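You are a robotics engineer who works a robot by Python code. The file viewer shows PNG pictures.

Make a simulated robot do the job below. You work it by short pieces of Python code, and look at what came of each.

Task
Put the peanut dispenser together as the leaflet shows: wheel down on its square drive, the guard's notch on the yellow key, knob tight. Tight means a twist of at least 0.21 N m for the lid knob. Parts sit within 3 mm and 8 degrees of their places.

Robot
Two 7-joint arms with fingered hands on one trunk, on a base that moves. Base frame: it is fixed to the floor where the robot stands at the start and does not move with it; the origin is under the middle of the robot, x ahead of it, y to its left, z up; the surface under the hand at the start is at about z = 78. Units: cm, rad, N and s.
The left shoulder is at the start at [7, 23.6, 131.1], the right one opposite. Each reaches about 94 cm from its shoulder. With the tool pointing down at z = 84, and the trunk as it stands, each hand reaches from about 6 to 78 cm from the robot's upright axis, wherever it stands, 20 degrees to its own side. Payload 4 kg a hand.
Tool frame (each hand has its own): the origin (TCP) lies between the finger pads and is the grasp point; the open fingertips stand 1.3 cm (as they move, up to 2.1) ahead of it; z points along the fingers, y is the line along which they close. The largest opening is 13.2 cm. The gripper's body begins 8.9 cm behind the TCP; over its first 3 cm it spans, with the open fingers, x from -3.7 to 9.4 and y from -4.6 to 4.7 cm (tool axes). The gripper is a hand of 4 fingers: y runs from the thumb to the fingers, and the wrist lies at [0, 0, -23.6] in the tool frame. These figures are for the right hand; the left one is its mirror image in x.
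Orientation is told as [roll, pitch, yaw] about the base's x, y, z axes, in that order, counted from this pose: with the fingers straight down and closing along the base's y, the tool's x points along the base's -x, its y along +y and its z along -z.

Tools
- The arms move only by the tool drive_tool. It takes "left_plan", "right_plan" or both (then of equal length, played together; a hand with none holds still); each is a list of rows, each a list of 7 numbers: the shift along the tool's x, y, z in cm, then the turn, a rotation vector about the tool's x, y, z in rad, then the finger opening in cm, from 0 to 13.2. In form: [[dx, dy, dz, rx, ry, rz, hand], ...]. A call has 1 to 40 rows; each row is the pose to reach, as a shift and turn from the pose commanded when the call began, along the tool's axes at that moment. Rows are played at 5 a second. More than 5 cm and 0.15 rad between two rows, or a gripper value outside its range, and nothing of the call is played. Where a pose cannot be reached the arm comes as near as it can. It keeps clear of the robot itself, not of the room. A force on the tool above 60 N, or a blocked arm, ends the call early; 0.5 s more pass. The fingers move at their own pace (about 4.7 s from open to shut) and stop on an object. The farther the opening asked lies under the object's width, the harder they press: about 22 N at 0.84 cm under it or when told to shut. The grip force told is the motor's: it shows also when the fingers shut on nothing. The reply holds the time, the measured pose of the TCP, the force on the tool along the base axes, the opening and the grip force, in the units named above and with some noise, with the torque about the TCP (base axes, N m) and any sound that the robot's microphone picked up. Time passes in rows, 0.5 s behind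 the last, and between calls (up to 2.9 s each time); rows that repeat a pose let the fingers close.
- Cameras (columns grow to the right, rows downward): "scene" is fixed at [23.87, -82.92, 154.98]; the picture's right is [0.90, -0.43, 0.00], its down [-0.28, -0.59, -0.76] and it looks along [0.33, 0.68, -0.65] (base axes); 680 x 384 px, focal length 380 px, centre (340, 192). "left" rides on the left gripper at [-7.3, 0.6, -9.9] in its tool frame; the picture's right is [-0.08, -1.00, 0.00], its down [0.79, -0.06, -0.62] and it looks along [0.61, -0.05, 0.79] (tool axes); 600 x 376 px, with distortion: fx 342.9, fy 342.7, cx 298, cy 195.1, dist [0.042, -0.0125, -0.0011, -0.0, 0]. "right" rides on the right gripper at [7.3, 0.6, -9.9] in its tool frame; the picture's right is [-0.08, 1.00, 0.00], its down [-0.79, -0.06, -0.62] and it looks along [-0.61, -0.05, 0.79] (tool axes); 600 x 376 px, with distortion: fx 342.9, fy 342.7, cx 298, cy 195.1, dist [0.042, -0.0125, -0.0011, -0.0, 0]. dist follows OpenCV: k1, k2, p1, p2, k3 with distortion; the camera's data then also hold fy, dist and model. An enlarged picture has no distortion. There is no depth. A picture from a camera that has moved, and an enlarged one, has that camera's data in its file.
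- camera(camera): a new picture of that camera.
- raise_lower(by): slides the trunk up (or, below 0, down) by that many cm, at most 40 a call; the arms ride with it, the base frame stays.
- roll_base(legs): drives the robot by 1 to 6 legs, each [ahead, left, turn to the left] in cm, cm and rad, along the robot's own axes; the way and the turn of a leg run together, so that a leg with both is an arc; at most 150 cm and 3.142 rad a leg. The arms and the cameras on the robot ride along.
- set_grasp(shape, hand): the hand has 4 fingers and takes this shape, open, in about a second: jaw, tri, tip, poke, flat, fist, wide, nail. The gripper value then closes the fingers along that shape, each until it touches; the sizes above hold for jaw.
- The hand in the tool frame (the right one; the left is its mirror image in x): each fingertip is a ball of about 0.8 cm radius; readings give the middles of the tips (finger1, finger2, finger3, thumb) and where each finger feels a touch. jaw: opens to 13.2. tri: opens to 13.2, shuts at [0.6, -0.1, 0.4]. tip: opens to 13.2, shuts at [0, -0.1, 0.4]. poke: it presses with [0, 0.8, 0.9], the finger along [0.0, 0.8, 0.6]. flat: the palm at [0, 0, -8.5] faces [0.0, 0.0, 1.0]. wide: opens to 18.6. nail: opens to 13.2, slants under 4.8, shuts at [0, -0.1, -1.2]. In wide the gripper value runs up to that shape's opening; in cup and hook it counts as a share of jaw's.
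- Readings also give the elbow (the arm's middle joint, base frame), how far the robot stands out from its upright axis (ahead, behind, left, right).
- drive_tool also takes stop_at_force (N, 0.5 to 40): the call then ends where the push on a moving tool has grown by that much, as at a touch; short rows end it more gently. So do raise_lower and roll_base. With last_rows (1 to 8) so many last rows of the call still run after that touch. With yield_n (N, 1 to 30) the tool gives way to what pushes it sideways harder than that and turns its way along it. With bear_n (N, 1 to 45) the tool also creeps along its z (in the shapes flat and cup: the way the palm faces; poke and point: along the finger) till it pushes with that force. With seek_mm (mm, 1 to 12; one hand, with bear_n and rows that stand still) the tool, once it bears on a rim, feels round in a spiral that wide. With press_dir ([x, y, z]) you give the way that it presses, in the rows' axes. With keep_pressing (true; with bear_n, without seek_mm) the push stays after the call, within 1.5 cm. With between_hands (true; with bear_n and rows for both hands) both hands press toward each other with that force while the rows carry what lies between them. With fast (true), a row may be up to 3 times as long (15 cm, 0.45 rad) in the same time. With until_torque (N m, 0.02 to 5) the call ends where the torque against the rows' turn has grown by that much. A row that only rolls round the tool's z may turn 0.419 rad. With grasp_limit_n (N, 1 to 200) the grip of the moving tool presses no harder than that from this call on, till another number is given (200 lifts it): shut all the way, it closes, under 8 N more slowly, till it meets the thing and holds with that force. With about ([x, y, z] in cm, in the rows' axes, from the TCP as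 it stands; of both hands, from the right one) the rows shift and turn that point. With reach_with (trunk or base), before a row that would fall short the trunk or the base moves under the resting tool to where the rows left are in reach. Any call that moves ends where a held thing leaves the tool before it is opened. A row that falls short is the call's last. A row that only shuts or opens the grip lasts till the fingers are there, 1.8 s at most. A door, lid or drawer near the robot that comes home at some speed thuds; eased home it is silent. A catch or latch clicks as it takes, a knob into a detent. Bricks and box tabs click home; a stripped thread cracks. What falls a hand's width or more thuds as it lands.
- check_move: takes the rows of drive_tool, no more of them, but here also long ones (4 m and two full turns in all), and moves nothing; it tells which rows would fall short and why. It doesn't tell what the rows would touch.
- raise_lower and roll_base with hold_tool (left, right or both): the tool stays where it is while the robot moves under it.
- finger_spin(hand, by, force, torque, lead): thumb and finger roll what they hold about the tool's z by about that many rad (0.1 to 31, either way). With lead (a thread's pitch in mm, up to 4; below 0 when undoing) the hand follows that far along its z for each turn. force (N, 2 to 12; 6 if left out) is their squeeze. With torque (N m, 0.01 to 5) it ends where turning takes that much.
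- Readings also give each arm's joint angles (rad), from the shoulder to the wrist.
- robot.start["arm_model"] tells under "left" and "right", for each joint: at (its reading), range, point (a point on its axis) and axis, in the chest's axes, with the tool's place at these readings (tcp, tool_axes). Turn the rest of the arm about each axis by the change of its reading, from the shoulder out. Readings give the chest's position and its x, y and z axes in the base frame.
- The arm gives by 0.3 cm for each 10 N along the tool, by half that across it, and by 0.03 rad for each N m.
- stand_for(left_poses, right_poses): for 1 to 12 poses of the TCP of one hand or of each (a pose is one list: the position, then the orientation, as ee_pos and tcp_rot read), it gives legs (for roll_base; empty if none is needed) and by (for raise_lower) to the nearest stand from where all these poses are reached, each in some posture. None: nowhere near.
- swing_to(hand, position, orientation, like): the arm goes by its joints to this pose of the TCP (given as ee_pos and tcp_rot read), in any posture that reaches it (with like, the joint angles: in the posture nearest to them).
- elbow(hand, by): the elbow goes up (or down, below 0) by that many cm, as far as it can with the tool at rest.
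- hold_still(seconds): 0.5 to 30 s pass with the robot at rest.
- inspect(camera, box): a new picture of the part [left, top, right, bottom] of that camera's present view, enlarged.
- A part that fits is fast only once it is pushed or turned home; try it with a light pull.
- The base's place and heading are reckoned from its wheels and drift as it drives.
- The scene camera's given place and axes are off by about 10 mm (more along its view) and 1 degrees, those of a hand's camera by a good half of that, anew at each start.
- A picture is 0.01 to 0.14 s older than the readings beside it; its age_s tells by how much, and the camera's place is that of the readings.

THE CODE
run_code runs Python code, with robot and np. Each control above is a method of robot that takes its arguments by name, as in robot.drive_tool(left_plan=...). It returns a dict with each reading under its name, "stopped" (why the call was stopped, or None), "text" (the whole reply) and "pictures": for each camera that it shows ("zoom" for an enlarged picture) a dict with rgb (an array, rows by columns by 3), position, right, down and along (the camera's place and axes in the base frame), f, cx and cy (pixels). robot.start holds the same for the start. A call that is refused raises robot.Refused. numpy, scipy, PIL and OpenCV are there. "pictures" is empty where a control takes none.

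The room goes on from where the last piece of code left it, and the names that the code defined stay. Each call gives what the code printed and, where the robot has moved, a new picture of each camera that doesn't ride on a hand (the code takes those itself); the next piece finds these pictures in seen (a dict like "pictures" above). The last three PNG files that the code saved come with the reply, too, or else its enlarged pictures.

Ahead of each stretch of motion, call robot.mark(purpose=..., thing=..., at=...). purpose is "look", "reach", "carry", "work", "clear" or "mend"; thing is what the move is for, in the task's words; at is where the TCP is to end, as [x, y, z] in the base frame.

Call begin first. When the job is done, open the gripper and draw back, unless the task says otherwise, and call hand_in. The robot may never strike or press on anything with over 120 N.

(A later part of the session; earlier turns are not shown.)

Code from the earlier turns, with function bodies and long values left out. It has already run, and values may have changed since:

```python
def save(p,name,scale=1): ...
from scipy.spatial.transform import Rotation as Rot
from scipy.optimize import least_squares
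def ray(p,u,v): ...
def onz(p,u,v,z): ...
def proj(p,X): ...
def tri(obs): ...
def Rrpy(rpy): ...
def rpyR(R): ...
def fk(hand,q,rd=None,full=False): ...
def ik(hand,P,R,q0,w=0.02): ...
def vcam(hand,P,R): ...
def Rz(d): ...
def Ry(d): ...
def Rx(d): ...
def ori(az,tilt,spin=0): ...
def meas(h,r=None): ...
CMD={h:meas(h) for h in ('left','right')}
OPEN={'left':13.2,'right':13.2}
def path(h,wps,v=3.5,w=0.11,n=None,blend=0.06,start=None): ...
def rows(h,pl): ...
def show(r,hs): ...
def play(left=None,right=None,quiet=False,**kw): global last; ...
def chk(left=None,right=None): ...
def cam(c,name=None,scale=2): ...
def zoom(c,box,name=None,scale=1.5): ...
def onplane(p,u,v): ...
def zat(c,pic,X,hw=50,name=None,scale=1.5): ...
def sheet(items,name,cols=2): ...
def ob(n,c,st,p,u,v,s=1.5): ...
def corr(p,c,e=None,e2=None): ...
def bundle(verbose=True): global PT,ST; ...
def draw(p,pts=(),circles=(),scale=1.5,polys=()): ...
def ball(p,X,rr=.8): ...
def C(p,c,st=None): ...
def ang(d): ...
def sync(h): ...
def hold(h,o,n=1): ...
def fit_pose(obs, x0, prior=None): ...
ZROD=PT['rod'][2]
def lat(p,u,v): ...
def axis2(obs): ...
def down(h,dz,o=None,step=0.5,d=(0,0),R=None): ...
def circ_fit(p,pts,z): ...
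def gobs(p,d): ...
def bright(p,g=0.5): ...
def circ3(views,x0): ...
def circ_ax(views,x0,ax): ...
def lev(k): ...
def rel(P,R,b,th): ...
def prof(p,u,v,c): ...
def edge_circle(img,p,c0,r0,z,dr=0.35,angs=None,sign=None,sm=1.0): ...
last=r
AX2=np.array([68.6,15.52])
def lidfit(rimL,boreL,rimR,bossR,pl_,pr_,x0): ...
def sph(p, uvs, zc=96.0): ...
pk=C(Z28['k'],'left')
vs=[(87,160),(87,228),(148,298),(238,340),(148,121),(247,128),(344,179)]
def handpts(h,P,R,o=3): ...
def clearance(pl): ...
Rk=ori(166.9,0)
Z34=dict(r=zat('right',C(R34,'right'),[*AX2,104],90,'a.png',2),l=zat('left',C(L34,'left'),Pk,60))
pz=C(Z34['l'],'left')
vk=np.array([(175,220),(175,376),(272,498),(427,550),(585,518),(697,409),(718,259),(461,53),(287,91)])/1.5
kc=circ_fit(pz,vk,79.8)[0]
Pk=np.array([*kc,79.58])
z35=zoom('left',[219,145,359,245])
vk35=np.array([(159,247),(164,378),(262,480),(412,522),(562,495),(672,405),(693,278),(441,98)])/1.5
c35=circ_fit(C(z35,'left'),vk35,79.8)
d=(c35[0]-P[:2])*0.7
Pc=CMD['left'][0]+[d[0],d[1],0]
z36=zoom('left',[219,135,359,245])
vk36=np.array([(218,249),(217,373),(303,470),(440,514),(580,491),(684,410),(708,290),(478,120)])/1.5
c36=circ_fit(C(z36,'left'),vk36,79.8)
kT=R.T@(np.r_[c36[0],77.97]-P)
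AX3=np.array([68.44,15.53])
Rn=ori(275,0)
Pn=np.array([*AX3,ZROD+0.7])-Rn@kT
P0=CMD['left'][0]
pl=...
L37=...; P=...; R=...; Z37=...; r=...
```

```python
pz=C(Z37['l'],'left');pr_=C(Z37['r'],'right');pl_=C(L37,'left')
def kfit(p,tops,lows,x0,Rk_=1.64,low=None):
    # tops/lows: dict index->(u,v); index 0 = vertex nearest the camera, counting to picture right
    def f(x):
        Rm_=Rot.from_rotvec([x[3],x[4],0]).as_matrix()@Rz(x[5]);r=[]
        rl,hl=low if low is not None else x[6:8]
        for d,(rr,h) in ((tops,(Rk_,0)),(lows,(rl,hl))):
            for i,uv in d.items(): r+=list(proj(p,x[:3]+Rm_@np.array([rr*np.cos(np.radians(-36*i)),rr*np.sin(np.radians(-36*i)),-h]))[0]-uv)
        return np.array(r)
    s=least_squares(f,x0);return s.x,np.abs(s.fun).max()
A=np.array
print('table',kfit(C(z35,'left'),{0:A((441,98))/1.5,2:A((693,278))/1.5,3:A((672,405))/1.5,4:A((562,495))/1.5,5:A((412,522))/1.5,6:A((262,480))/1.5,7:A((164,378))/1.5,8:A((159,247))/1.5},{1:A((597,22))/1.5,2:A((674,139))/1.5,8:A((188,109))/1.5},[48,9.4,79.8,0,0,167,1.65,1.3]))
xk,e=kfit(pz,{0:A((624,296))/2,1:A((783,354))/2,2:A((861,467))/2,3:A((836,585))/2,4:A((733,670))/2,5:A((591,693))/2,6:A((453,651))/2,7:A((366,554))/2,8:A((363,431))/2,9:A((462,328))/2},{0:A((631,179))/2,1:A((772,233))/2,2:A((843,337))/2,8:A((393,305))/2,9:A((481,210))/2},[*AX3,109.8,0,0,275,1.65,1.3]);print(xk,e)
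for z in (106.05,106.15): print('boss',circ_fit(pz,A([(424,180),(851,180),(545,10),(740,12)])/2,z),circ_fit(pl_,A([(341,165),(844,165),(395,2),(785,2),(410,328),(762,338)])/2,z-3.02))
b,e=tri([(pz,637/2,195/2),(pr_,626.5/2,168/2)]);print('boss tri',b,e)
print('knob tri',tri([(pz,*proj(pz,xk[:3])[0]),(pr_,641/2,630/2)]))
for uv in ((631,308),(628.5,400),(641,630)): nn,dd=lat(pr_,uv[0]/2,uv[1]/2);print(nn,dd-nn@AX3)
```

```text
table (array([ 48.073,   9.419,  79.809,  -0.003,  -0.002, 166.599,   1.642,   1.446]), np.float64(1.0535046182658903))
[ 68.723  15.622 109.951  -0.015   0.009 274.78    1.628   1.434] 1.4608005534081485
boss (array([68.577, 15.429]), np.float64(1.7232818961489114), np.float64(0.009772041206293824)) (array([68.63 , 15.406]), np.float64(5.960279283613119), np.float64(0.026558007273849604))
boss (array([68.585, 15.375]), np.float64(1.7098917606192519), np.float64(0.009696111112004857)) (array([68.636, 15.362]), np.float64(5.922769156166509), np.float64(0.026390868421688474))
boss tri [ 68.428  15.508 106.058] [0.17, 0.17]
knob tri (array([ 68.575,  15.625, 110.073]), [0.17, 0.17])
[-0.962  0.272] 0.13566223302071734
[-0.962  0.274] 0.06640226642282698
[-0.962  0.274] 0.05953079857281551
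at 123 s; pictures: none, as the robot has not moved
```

```python
zb_boss=prof(pr_,626.5/2,168/2,A([68.43,15.45]))[1];zb_k=prof(pr_,628.5/2,396/2,A([68.55,15.6]))[1];print(zb_boss,zb_k,prof(pr_,631/2,308/2,A([68.43,15.45])))
kt=onz(pz,*proj(pz,xk[:3])[0],zb_k+1.83);bc=circ_fit(pz,A([(424,180),(851,180),(545,10),(740,12)])/2,zb_boss)[0]
d=bc-(kt[:2]+[-.016,-.027]);print(kt,bc,d)
P,R=meas('left');kT=R.T@(np.r_[kt[:2]+[-.016,-.027],zb_k]-P);print(kT)
sync('left')
r=play(left=down('left',0.5,d=tuple(d*0.8),step=0.17))
def kcheck(tag=None):
    L=cam('left');Rr=cam('right');zr_=zat('right',C(Rr,'right'),[*AX2,107.6],55,'a.png',2);zl=zoom('left',[199,100,379,245]);save(bright(zl,.6),'b.png',2);return L,Rr,zl,zr_
L38,R38,zl38,zr38=kcheck()
P,R=meas('left');p=C(L38,'left');print('knob',P+R@kT,'lid',edge_circle(np.repeat(np.asarray(p['rgb'])[...,1:2],3,2),p,[68.6,15.4],5.96,103.04,sign=1,sm=.7))
p=C(L37,'left');print('before: lid',edge_circle(np.repeat(np.asarray(p['rgb'])[...,1:2],3,2),p,[68.6,15.4],5.96,103.04,sign=1,sm=.7))
```

```text
106.12 108.13 (np.float64(0.15), np.float64(107.39))
[ 68.725  15.616 109.96 ] [68.583 15.391] [-0.126 -0.198]
[-0.087  0.165  1.431]
t 123.8 stopped: None
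left pos [68.52, 15.4, 109.22] cmd [ 68.429  15.502 109.06 ] rot [0.007, -0.001, -1.482] F [1.1, -0.3, -0.2] T [0.04, 0.02, 0.0] open 2.83 grip 9.7 q [2.016, 0.063, -2.002, 1.328, -1.283, 0.515, 2.693]
{'left_touch': [None, [-0.12, 1.51, 0.43], None, [-0.14, -1.62, 0.28]], "left joints allow a turn about the tool's z of": [6.109, -0.349]}
knob [ 68.702  15.327 107.79 ] lid (array([68.568, 15.482,  5.919]), 45, np.float64(0.12126803624347282))
before: lid (array([68.543, 15.475,  5.895]), 42, np.float64(0.07484708522492367))
at 124 s; pictures: scene, a.png, b.png
```

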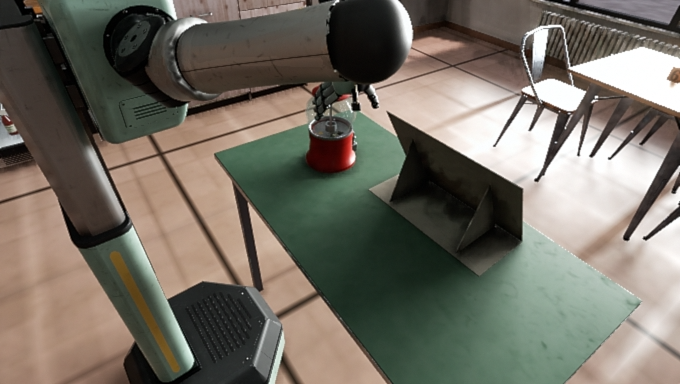

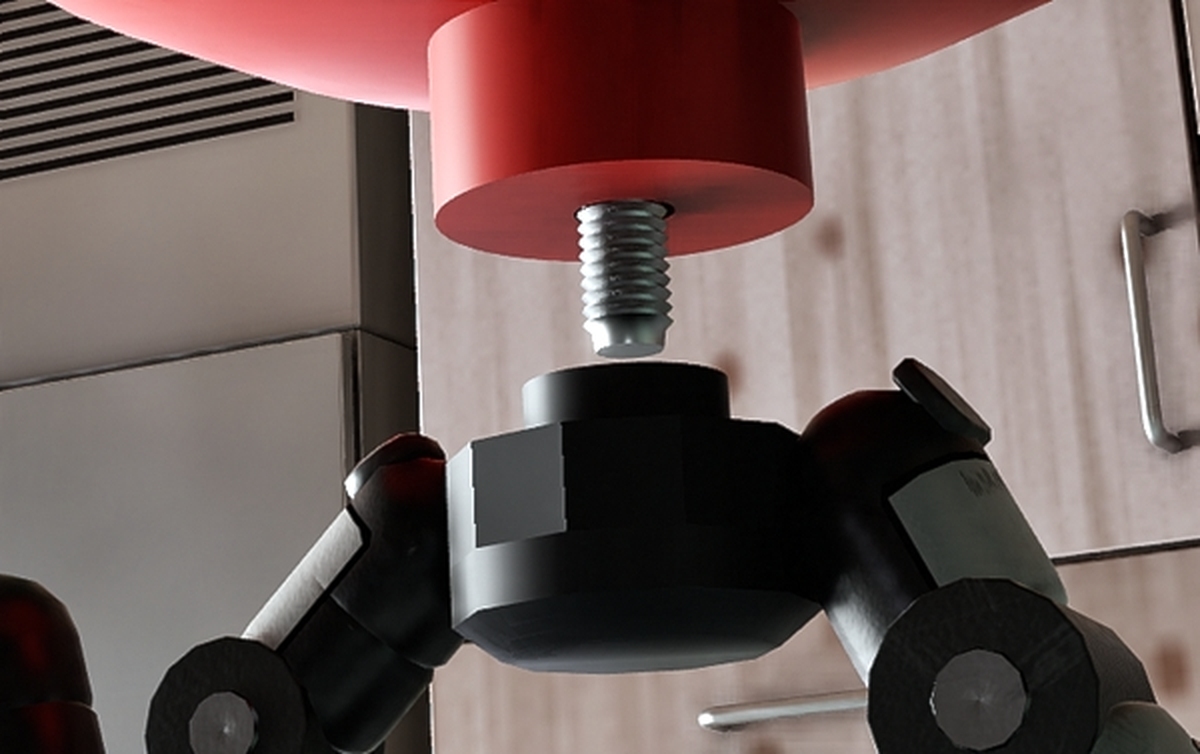

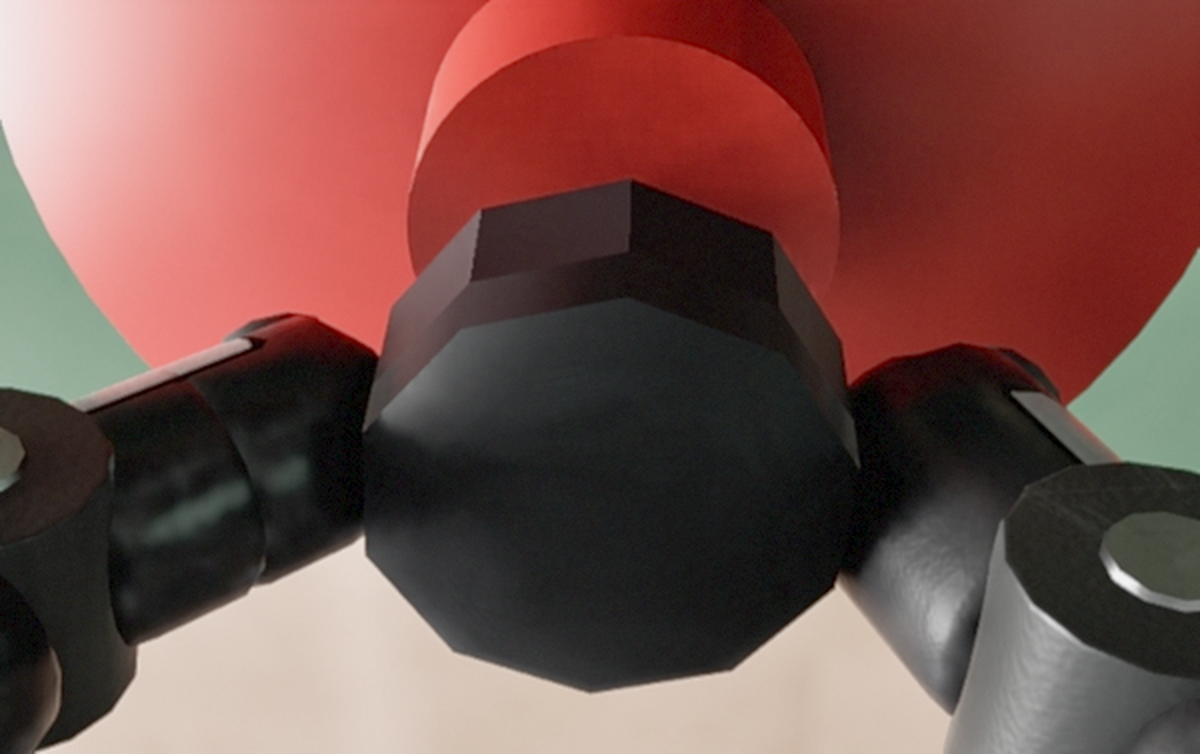

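```python
pz=C(zl38,'left');pr_=C(zr38,'right')
zb_k=prof(pr_,626/2,383/2,A([68.5,15.45]))[1];zb_boss=prof(pr_,624/2,210/2,A([68.43,15.45]))[1]
kt=onz(pz,*proj(C(Z37['l'],'left'),xk[:3])[0],zb_k+1.83);bc=circ_fit(pz,A([(407,225),(840,220),(625,36),(480,85),(770,85)])/2,zb_boss)
d=bc[0]-(kt[:2]+[-.016,-.027]);print(zb_k,zb_boss,kt,bc,d)
sync('left')
robot.mark(purpose='work',thing='knob',at=[*AX3,107.6])
r=play(left=down('left',1.9,d=tuple(np.clip(d,-.1,.1)*0.7),step=0.16),stop_at_force=3)
L39,R39,zl39,zr39=kcheck()
```

```text
107.66 106.1 [ 68.602  15.433 109.49 ] (array([68.539, 15.407]), np.float64(1.6938996998842848), np.float64(0.010148691314697977)) [-0.047  0.001]
t 126.1 stopped: stopped in row 9 (left hand): the force on the tool changed by as much as was asked; the commanded pose now lies on the row's line, as far along as the tool got
left pos [68.44, 15.65, 108.07] cmd [ 68.44  15.65 108.07] rot [0.007, -0.001, -1.48] F [1.5, 2.2, 0.8] T [0.04, -0.01, 0.02] open 2.89 grip 13.3 q [2.009, 0.066, -2.023, 1.344, -1.25, 0.51, 2.712]
{'left_touch': [None, [-0.08, 1.46, 0.37], None, [-0.17, -1.63, 0.26]], "left joints allow a turn about the tool's z of": [6.109, -0.349], 'stopped in row 9 (left hand)': "the force on the tool changed by as much as was asked; the commanded pose now lies on the row's line, as far along as the tool got"}
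at 126 s; pictures: scene, a.png, b.png
```

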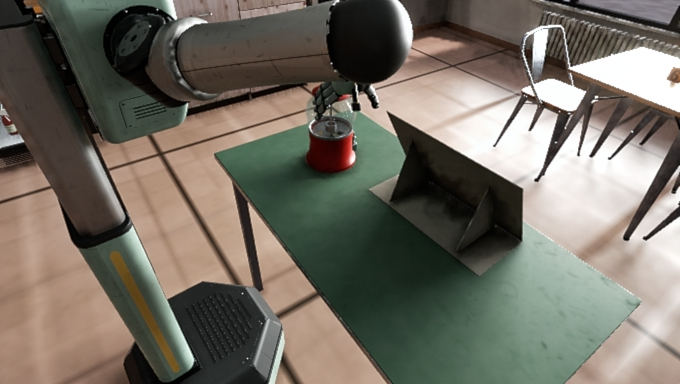

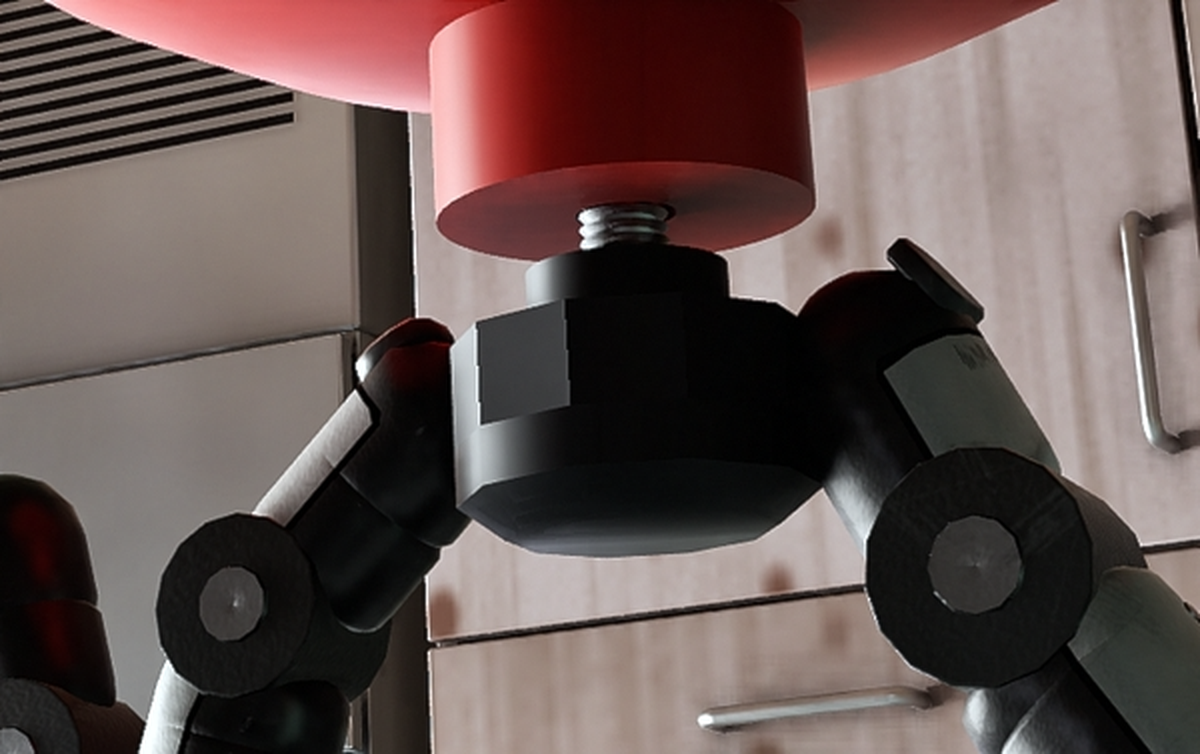

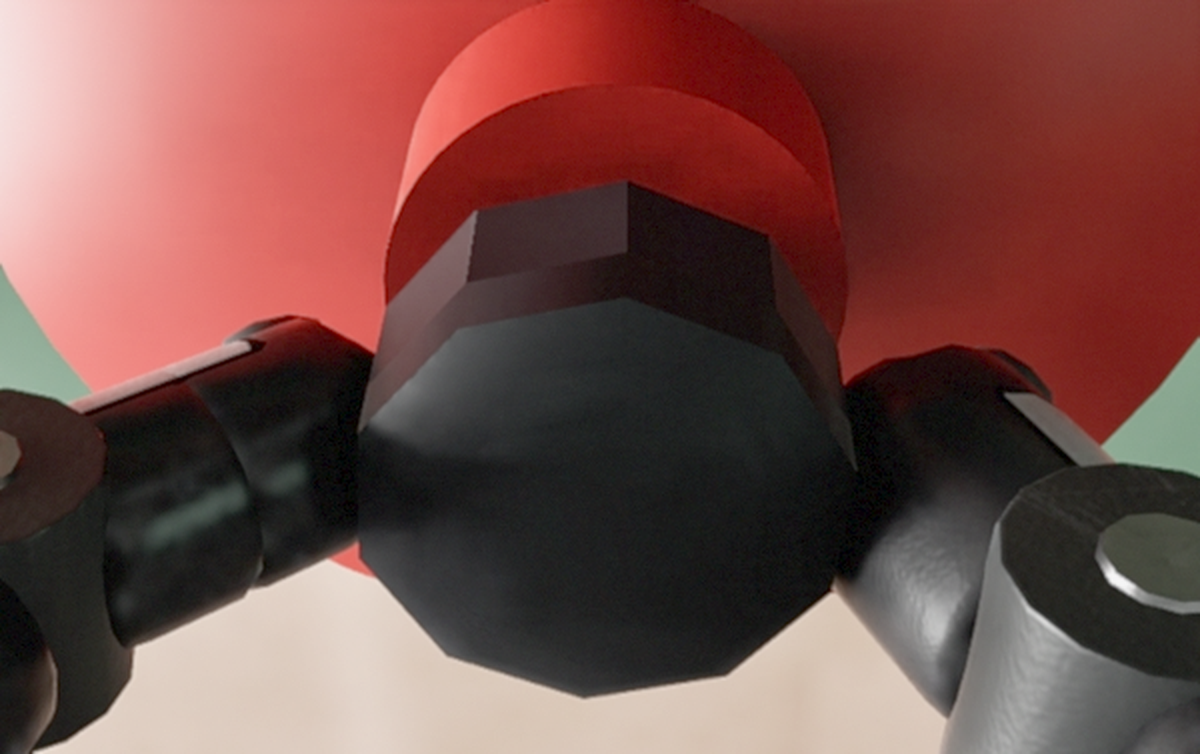

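```python
v0=corr(vcam('left',np.zeros(3),np.eye(3)),'left');pz=C(Z37['l'],'left')
Mz=np.stack([pz['right'],pz['down'],pz['along']],1);M0=np.stack([v0['right'],v0['down'],v0['along']],1)
kc_t=v0['position']+M0@(Mz.T@(xk[:3]-pz['position']));print(kc_t)
AB=[-0.12,-0.08,0.4]
def turn(total,o,step=0.2,**kw):
    global last
    n=int(np.ceil(abs(total)/step))+1
    t=np.arange(1,n+1,dtype=float);a=1.0
    f=np.where(t<a,t*t/(2*a),np.where(t>n-a,(n-a)-(n-t)**2/(2*a),t-a/2))/(n-a)
    R0_=meas('left')[1];q0=last['left_joint angles'][6]
    r=robot.drive_tool(left_plan=[[0,0,0,0,0,float(total*k),o] for k in f],about=AB,**kw);last=r;OPEN['left']=o;CMD['left']=meas('left')
    show(r,['left']);print('dq7',r['left_joint angles'][6]-q0);return r
r=turn(5.655,1.9,bear_n=3,until_torque=0.28)
L40,R40,zl40,zr40=kcheck()
```

```text
[-0.076 -0.009 -0.274]
t 132.5 stopped: None
left pos [68.31, 15.8, 108.01] cmd [ 68.31  15.8  108.01] rot [0.003, -0.002, -0.854] F [-1.5, 1.9, 1.9] T [0.01, -0.04, 0.04] open 2.95 grip 21.3 q [2.313, -0.14, -2.576, 1.492, -0.473, 0.796, -2.496]
{'left_touch': [None, [-0.09, 1.54, 0.41], None, [-0.19, -1.6, 0.2]], "left joints allow a turn about the tool's z of": [0.349, -5.934]}
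dq7 -5.208
at 132 s; pictures: scene, a.png, b.png
```

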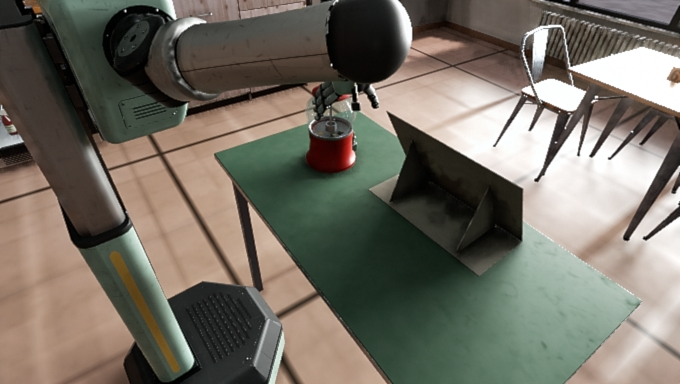

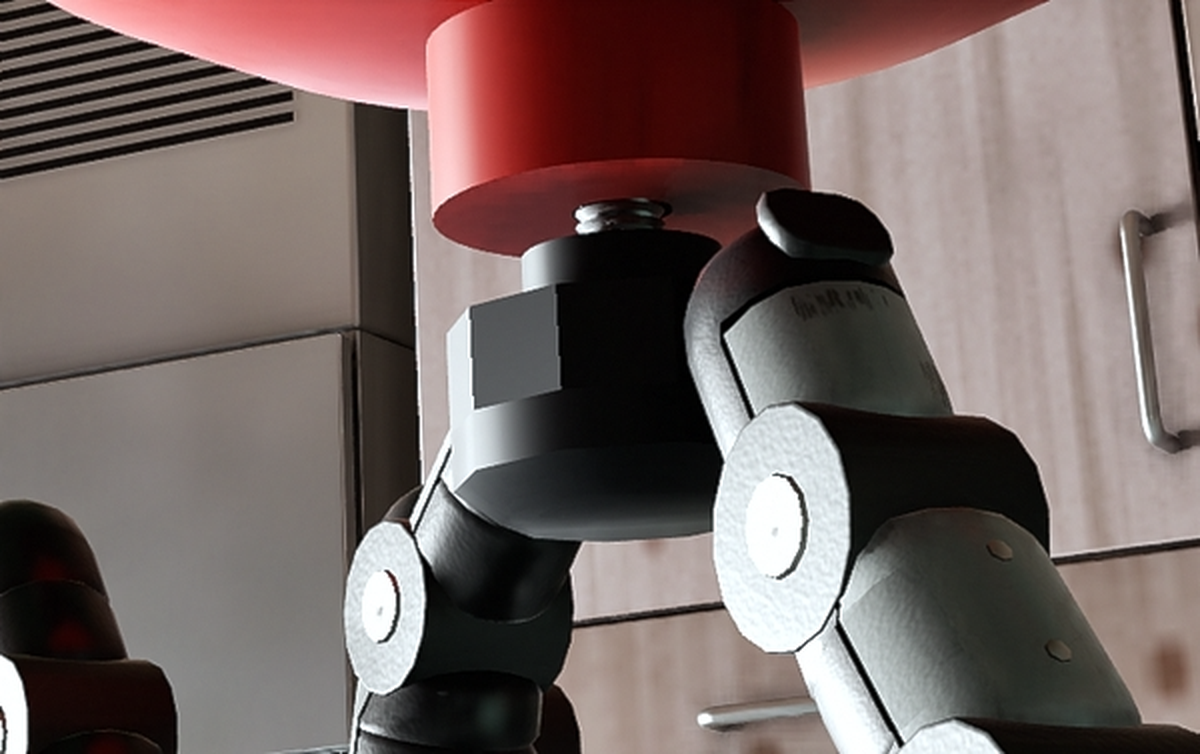

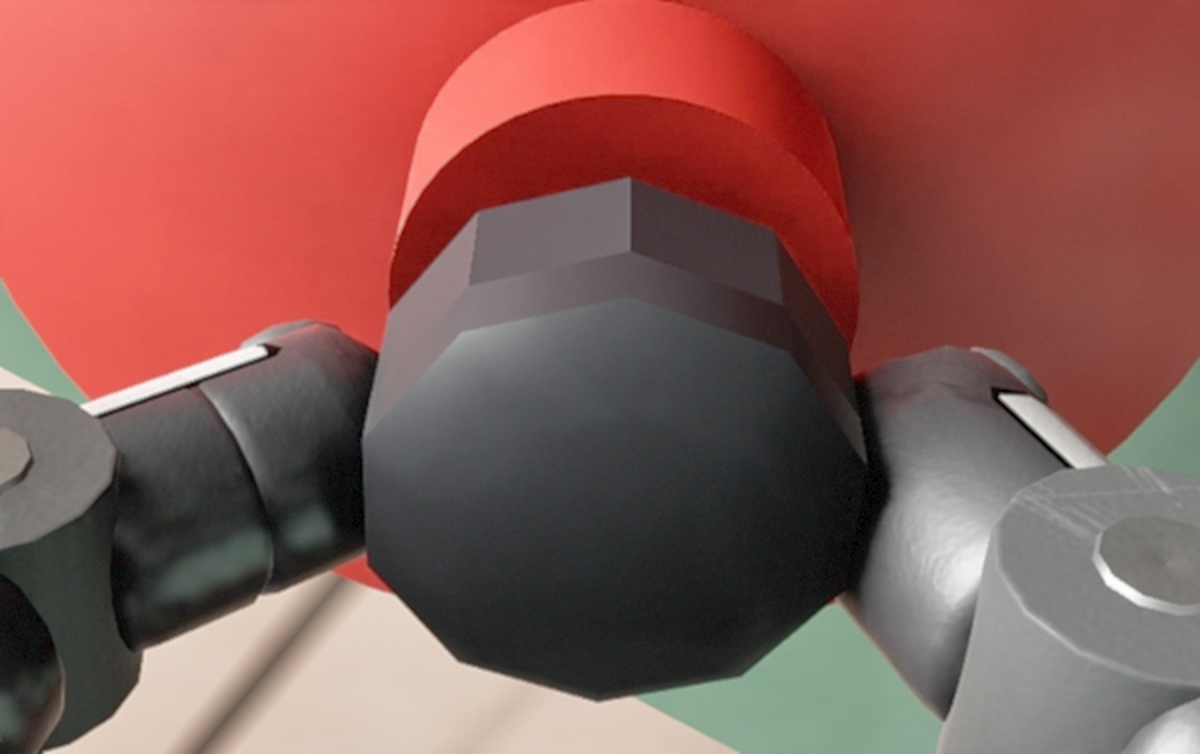

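```python
def rewind(total,o=1.9,shift=(0,0,0)):
    global last
    n=int(np.ceil(total/0.39))+1;t=np.arange(1,n+1,dtype=float);a=1.0
    f=np.where(t<a,t*t/(2*a),np.where(t>n-a,(n-a)-(n-t)**2/(2*a),t-a/2))/(n-a)
    s=[float(x) for x in meas('left')[1].T@np.array(shift,float)]
    pl=[[0,0,0,0,0,0,4.4]]+[[0,0,0,0,0,float(-total*k),4.4 if i<n-2 else 3.8] for i,k in enumerate(f)]
    if any(s): pl+=[[*s,0,0,-total,3.5]]
    pl+=[[*s,0,0,-total,o]]
    r=robot.drive_tool(left_plan=pl,about=AB);last=r;OPEN['left']=o;CMD['left']=meas('left');show(r,['left']);return r
AB=[-0.08,-0.04,0.4]
r=rewind(5.655)
zA=zoom('left',[199,100,379,245])
if r['stopped'] is None and np.linalg.norm(r['left_contact_force'])<6:
    r=turn(5.655,1.9,step=0.28,bear_n=3,until_torque=0.28)
L41,R41,zl41,zr41=kcheck();save(bright(zA,.6),'c.png',1.5)
```

```text
t 138.6 stopped: None
left pos [68.4, 15.65, 107.8] cmd [ 68.4   15.65 107.8 ] rot [0.007, -0.002, -1.485] F [-2.1, 2.4, -0.6] T [0.03, -0.02, 0.03] open 2.73 grip 21.4 q [1.976, 0.073, -1.983, 1.332, -1.29, 0.473, 2.69]
{'left_touch': [None, [-0.18, 1.59, 0.37], None, [-0.2, -1.46, 0.34]], "left joints allow a turn about the tool's z of": [6.109, -0.349]}
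t 143.6 stopped: None
left pos [68.24, 15.5, 107.58] cmd [ 68.24  15.5  107.58] rot [0.006, -0.005, -0.86] F [-1.2, 1.0, 4.1] T [0.01, -0.03, -0.02] open 2.69 grip 21.8 q [2.306, -0.138, -2.574, 1.497, -0.471, 0.782, -2.501]
{'left_touch': [None, [-0.22, 1.57, 0.38], None, [-0.15, -1.47, 0.25]], "left joints allow a turn about the tool's z of": [0.349, -5.934]}
dq7 -5.191
at 144 s; pictures: scene, a.png, b.png, c.png
```

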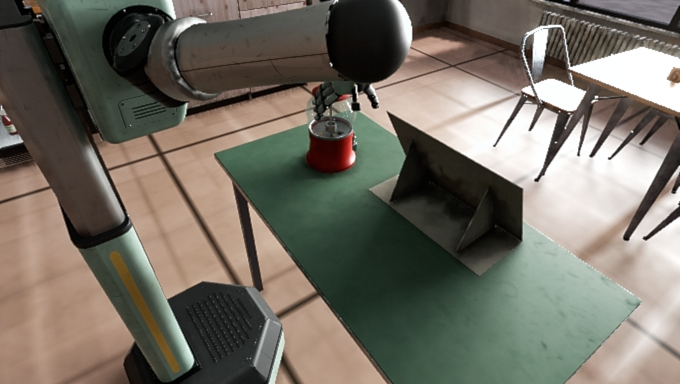

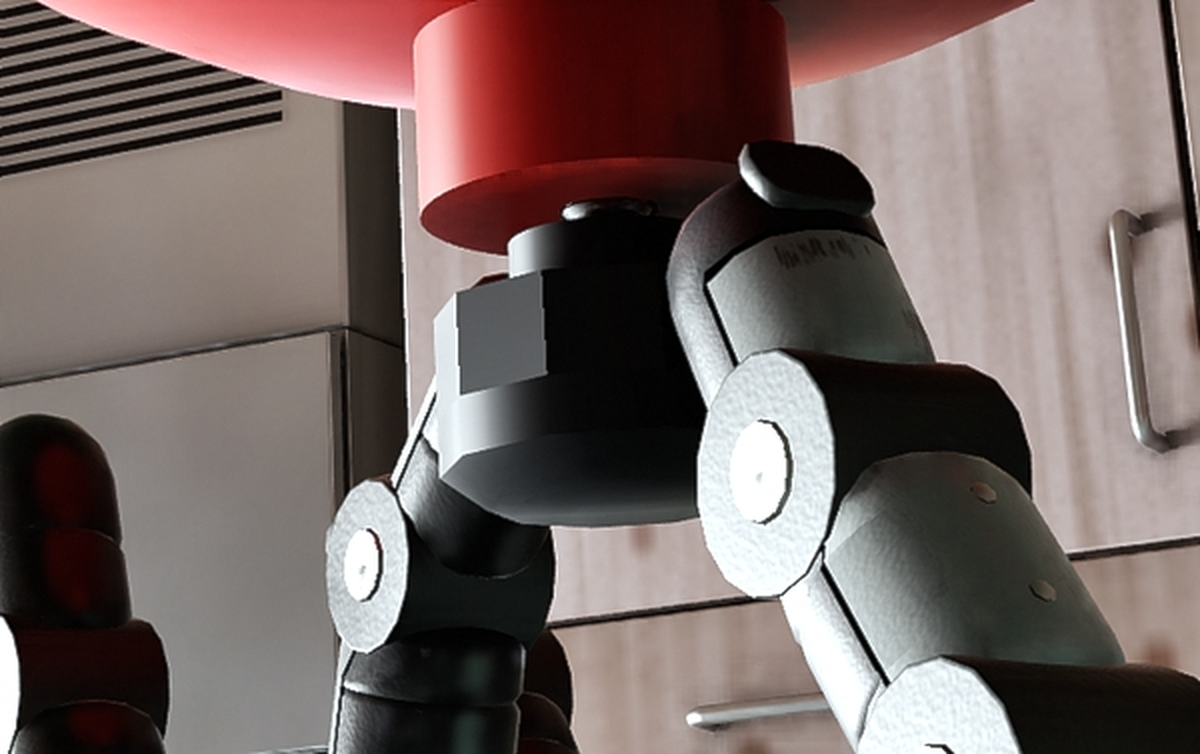

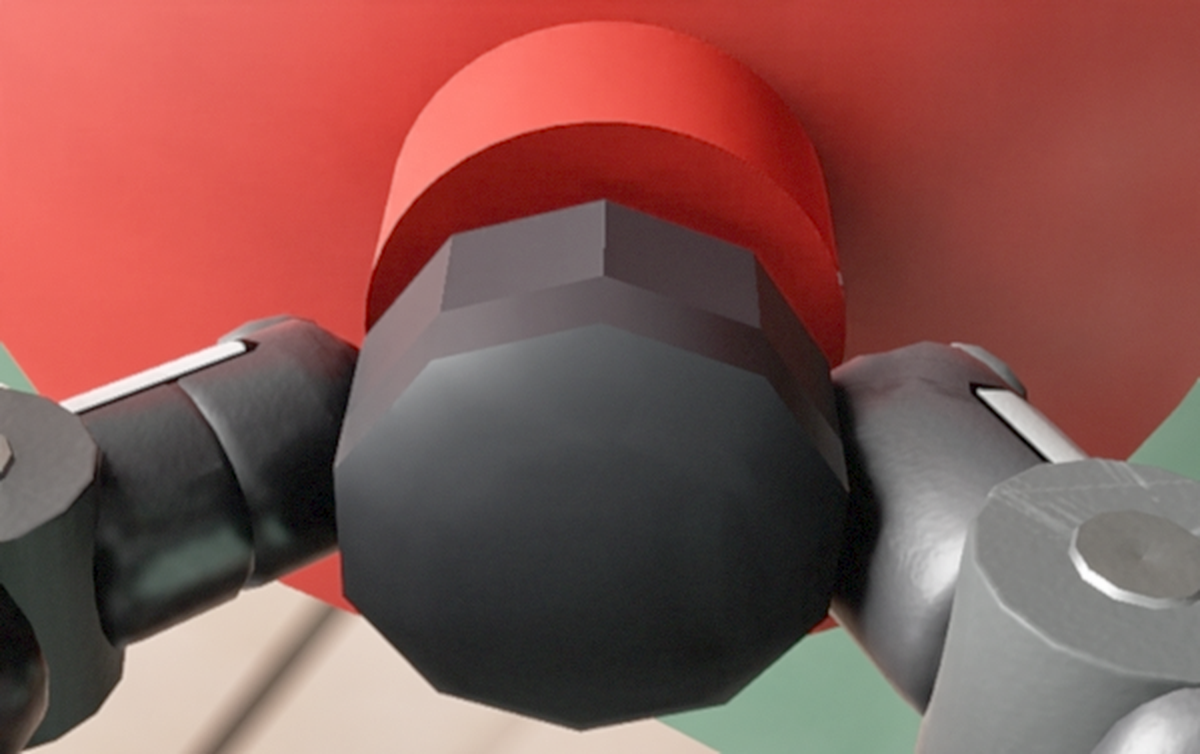

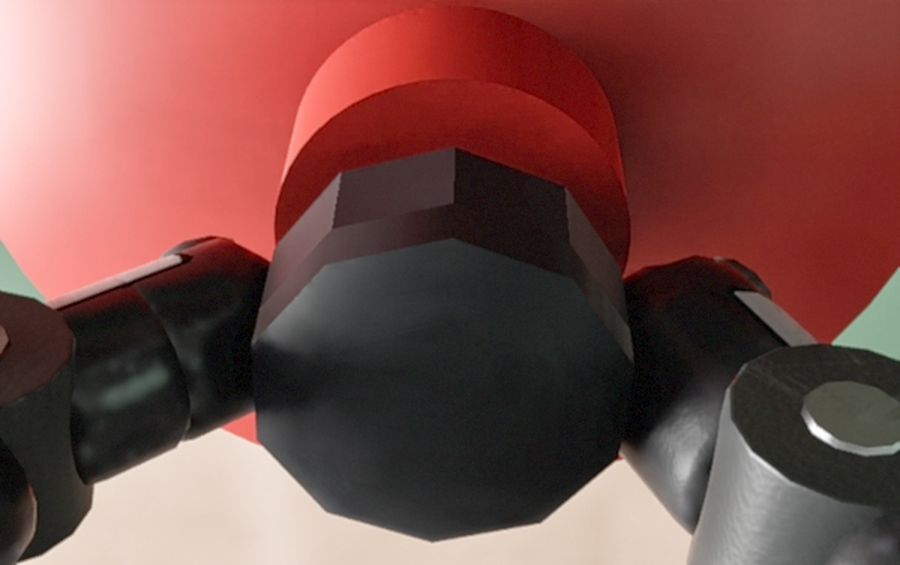

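```python
def rewind(total,o=1.9,shift=(0,0,0)):
    global last
    s=[float(x) for x in meas('left')[1].T@np.array(shift,float)]
    n=int(np.ceil((total-0.3)/0.39));an=[0.14]+list(0.14+(total-0.3)*np.arange(1,n+1)/n)+[total]
    pl=[[0,0,0,0,0,0,4.4]]+[[*s,0,0,float(-a),4.4 if i<len(an)-2 else 3.8] for i,a in enumerate(an)]+[[*s,0,0,-total,o]]
    r=robot.drive_tool(left_plan=pl,about=AB);last=r;OPEN['left']=o;CMD['left']=meas('left');show(r,['left']);return r
r=rewind(5.655,shift=(-0.05,0.05,0.4))
if r['stopped'] is None and np.linalg.norm(r['left_contact_force'])<6:
    r=turn(5.655,1.9,step=0.28,bear_n=2,until_torque=0.28)
L42,R42,zl42,zr42=kcheck();save(R42,'c.png',2)
```

```text
t 150.7 stopped: None
left pos [68.57, 15.67, 107.82] cmd [ 68.57  15.67 107.82] rot [0.003, 0.001, -1.482] F [1.6, 2.7, -0.3] T [0.01, -0.07, 0.0] open 2.56 grip 17.2 q [1.998, 0.065, -2.021, 1.339, -1.258, 0.503, 2.707]
{'left_touch': [None, [-0.22, 1.58, 0.57], None, [-0.2, -1.48, 0.28]], "left joints allow a turn about the tool's z of": [6.109, -0.349]}
t 155.5 stopped: None
left pos [68.29, 15.85, 107.58] cmd [ 68.29  15.85 107.58] rot [-0.001, 0.002, -0.853] F [-2.0, 2.6, 1.5] T [0.0, -0.02, 0.01] open 2.55 grip 18.3 q [2.306, -0.138, -2.576, 1.492, -0.475, 0.792, -2.498]
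{'left_touch': [None, [-0.22, 1.55, 0.48], None, [-0.14, -1.61, 0.36]], "left joints allow a turn about the tool's z of": [0.349, -5.934]}
dq7 -5.205
at 156 s; pictures: scene, a.png, b.png, c.png
```

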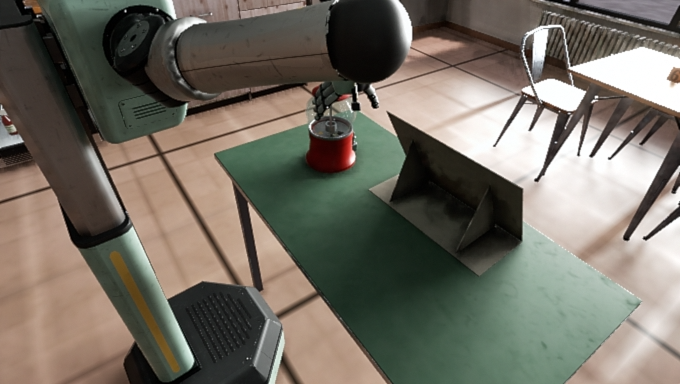

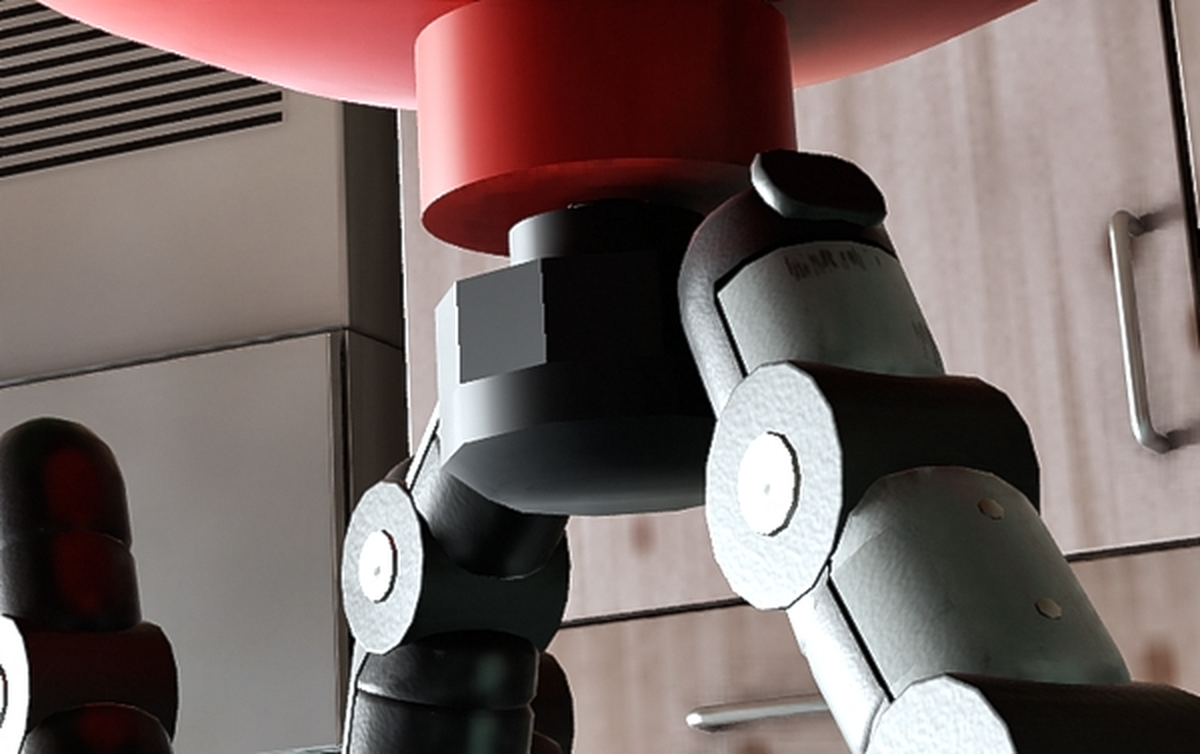

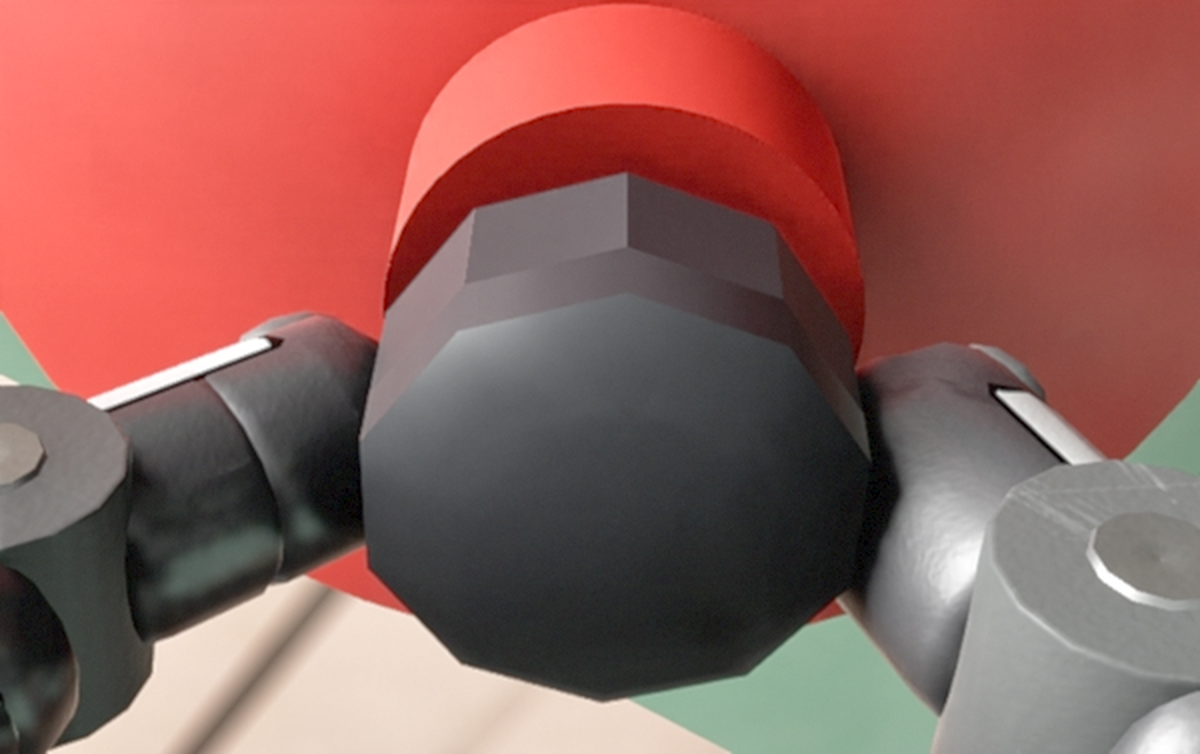

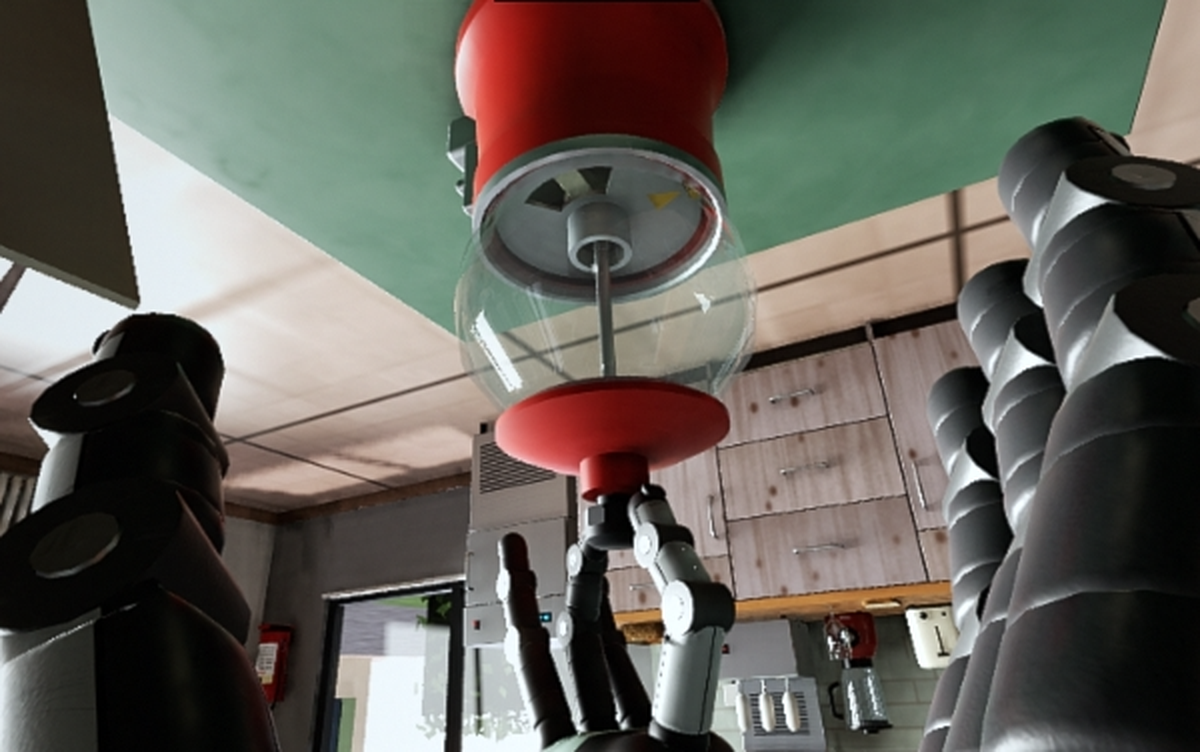

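```python
r=rewind(5.655,shift=(-0.03,0.03,0.28))
if r['stopped'] is None and np.linalg.norm(r['left_contact_force'])<6:
    r=turn(5.655,1.6,step=0.22,bear_n=2,until_torque=0.26,grasp_limit_n=28)
L43,R43,zl43,zr43=kcheck()
```

```text
t 161.8 stopped: None
left pos [68.52, 15.59, 107.9] cmd [ 68.52  15.59 107.9 ] rot [0.005, 0.001, -1.483] F [-0.1, 0.7, 0.6] T [0.02, -0.01, 0.02] open 2.74 grip 15.5 q [1.983, 0.072, -1.991, 1.332, -1.286, 0.482, 2.693]
{'left_touch': [None, [-0.15, 1.63, 0.35], None, [-0.16, -1.5, 0.26]], "left joints allow a turn about the tool's z of": [6.109, -0.349]}
t 167.7 stopped: None
left pos [68.37, 15.65, 107.47] cmd [ 68.37  15.65 107.47] rot [0.003, -0.005, -0.857] F [-1.2, -0.7, 2.2] T [0.03, -0.01, 0.02] open 2.68 grip 21.8 q [2.307, -0.134, -2.576, 1.499, -0.469, 0.784, -2.499]
{'left_touch': [None, [-0.24, 1.5, 0.38], None, [-0.21, -1.55, 0.23]], "left joints allow a turn about the tool's z of": [0.349, -5.934]}
dq7 -5.192
at 168 s; pictures: scene, a.png, b.png
```

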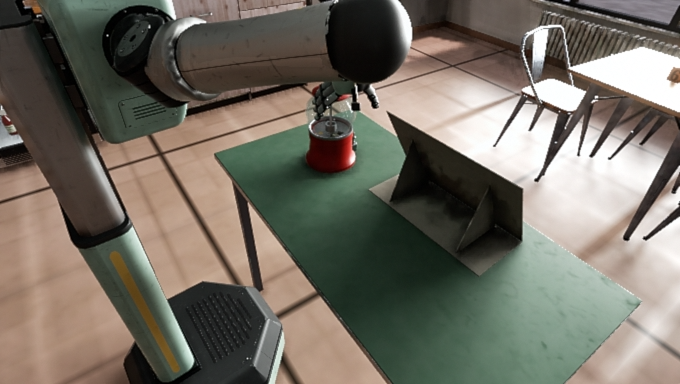

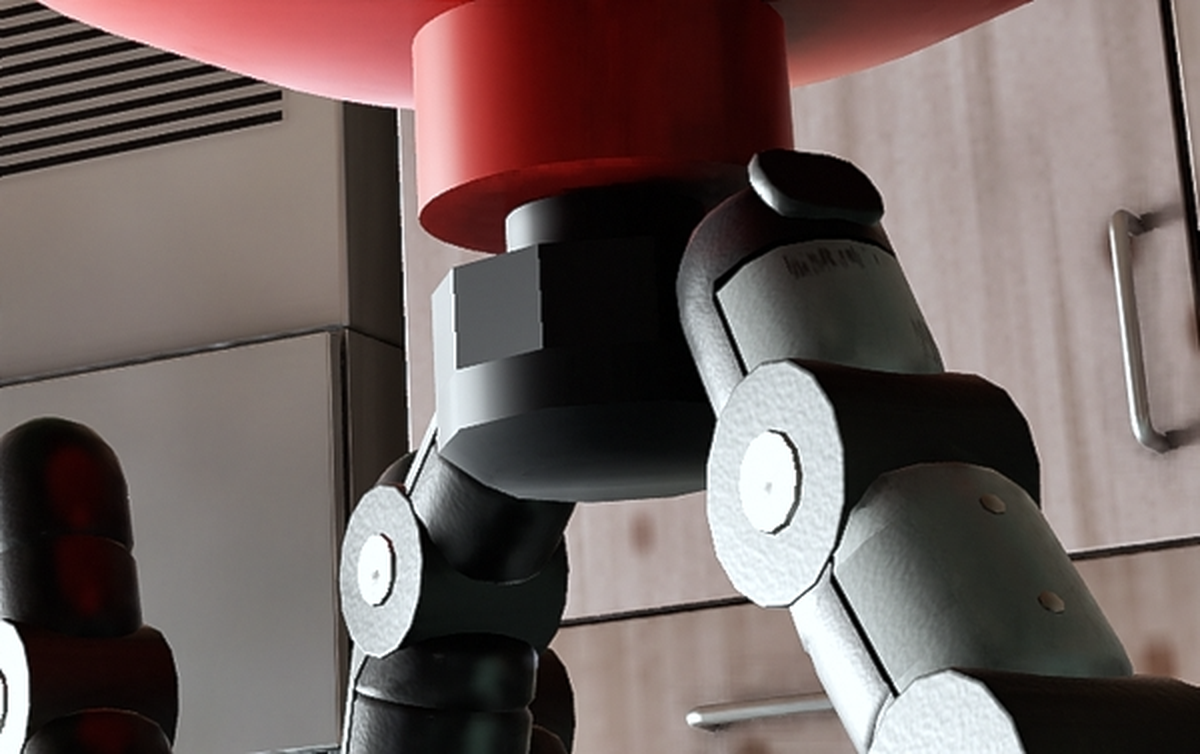

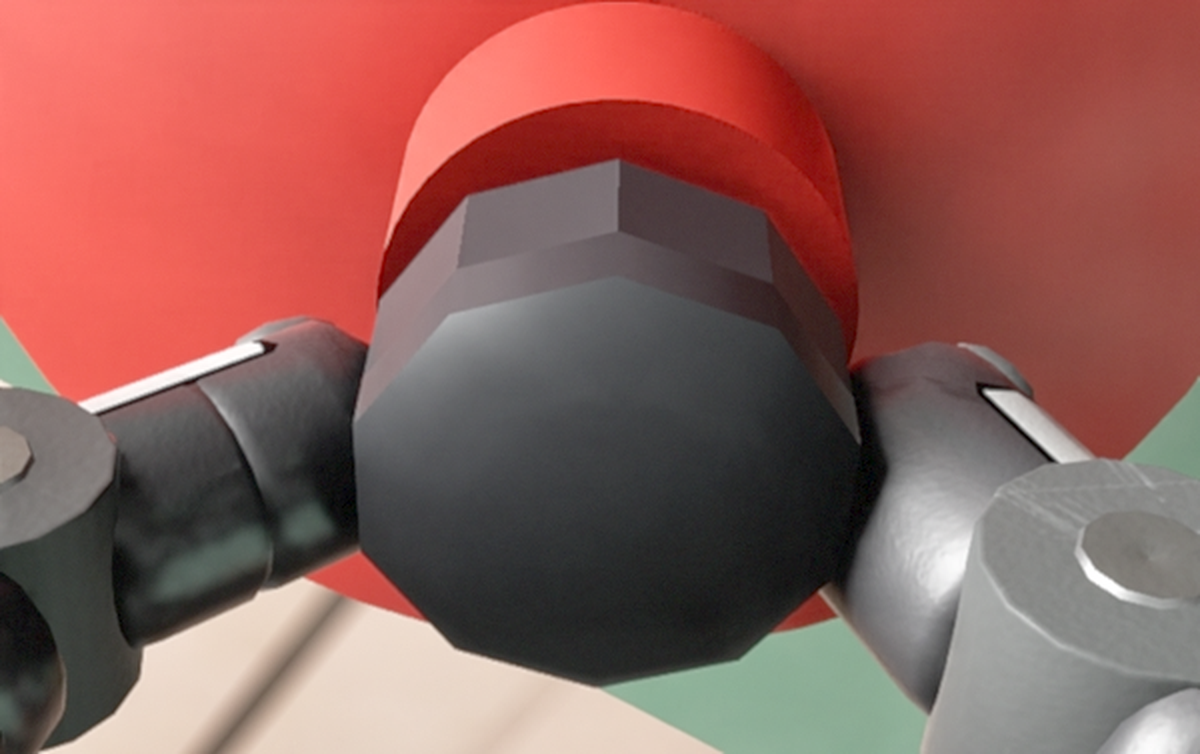

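```python
r=rewind(5.027,o=1.5,shift=(0.0,0.0,0.15))
if r['stopped'] is None and np.linalg.norm(r['left_contact_force'])<6:
    r=turn(4.4,1.5,step=0.13,bear_n=4,until_torque=0.14)
L44,R44,zl44,zr44=kcheck();save(R44,'c.png',2)
```

```text
t 173.6 stopped: None
left pos [68.53, 15.7, 107.53] cmd [ 68.53  15.7  107.53] rot [0.004, 0.003, -2.109] F [2.0, 0.9, 0.2] T [-0.01, -0.05, 0.02] open 2.56 grip 21.7 q [2.005, 0.063, -2.037, 1.344, -1.236, 0.508, 2.091]
{'left_touch': [None, [-0.15, 1.57, 0.5], None, [-0.22, -1.49, 0.32]], "left joints allow a turn about the tool's z of": [5.411, -1.047]}
t 180.6 stopped: stopped in row 32 (left hand): the torque grew by the amount asked; the commanded pose is now the measured one
left pos [68.05, 15.23, 107.39] cmd [ 68.05  15.23 107.39] rot [0.003, -0.003, 0.228] F [-2.9, -1.3, 2.3] T [0.03, 0.03, 0.12] open 2.66 grip 21.3 q [2.299, -0.136, -2.562, 1.497, -0.49, 0.78, -1.421]
{'left_touch': [None, [-0.16, 1.54, 0.46], None, [-0.07, -1.61, 0.26]], "left joints allow a turn about the tool's z of": [1.571, -4.887], 'stopped in row 32 (left hand)': 'the torque grew by the amount asked; the commanded pose is now the measured one'}
dq7 -3.5120000000000005
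at 181 s; pictures: scene, a.png, b.png, c.png
```

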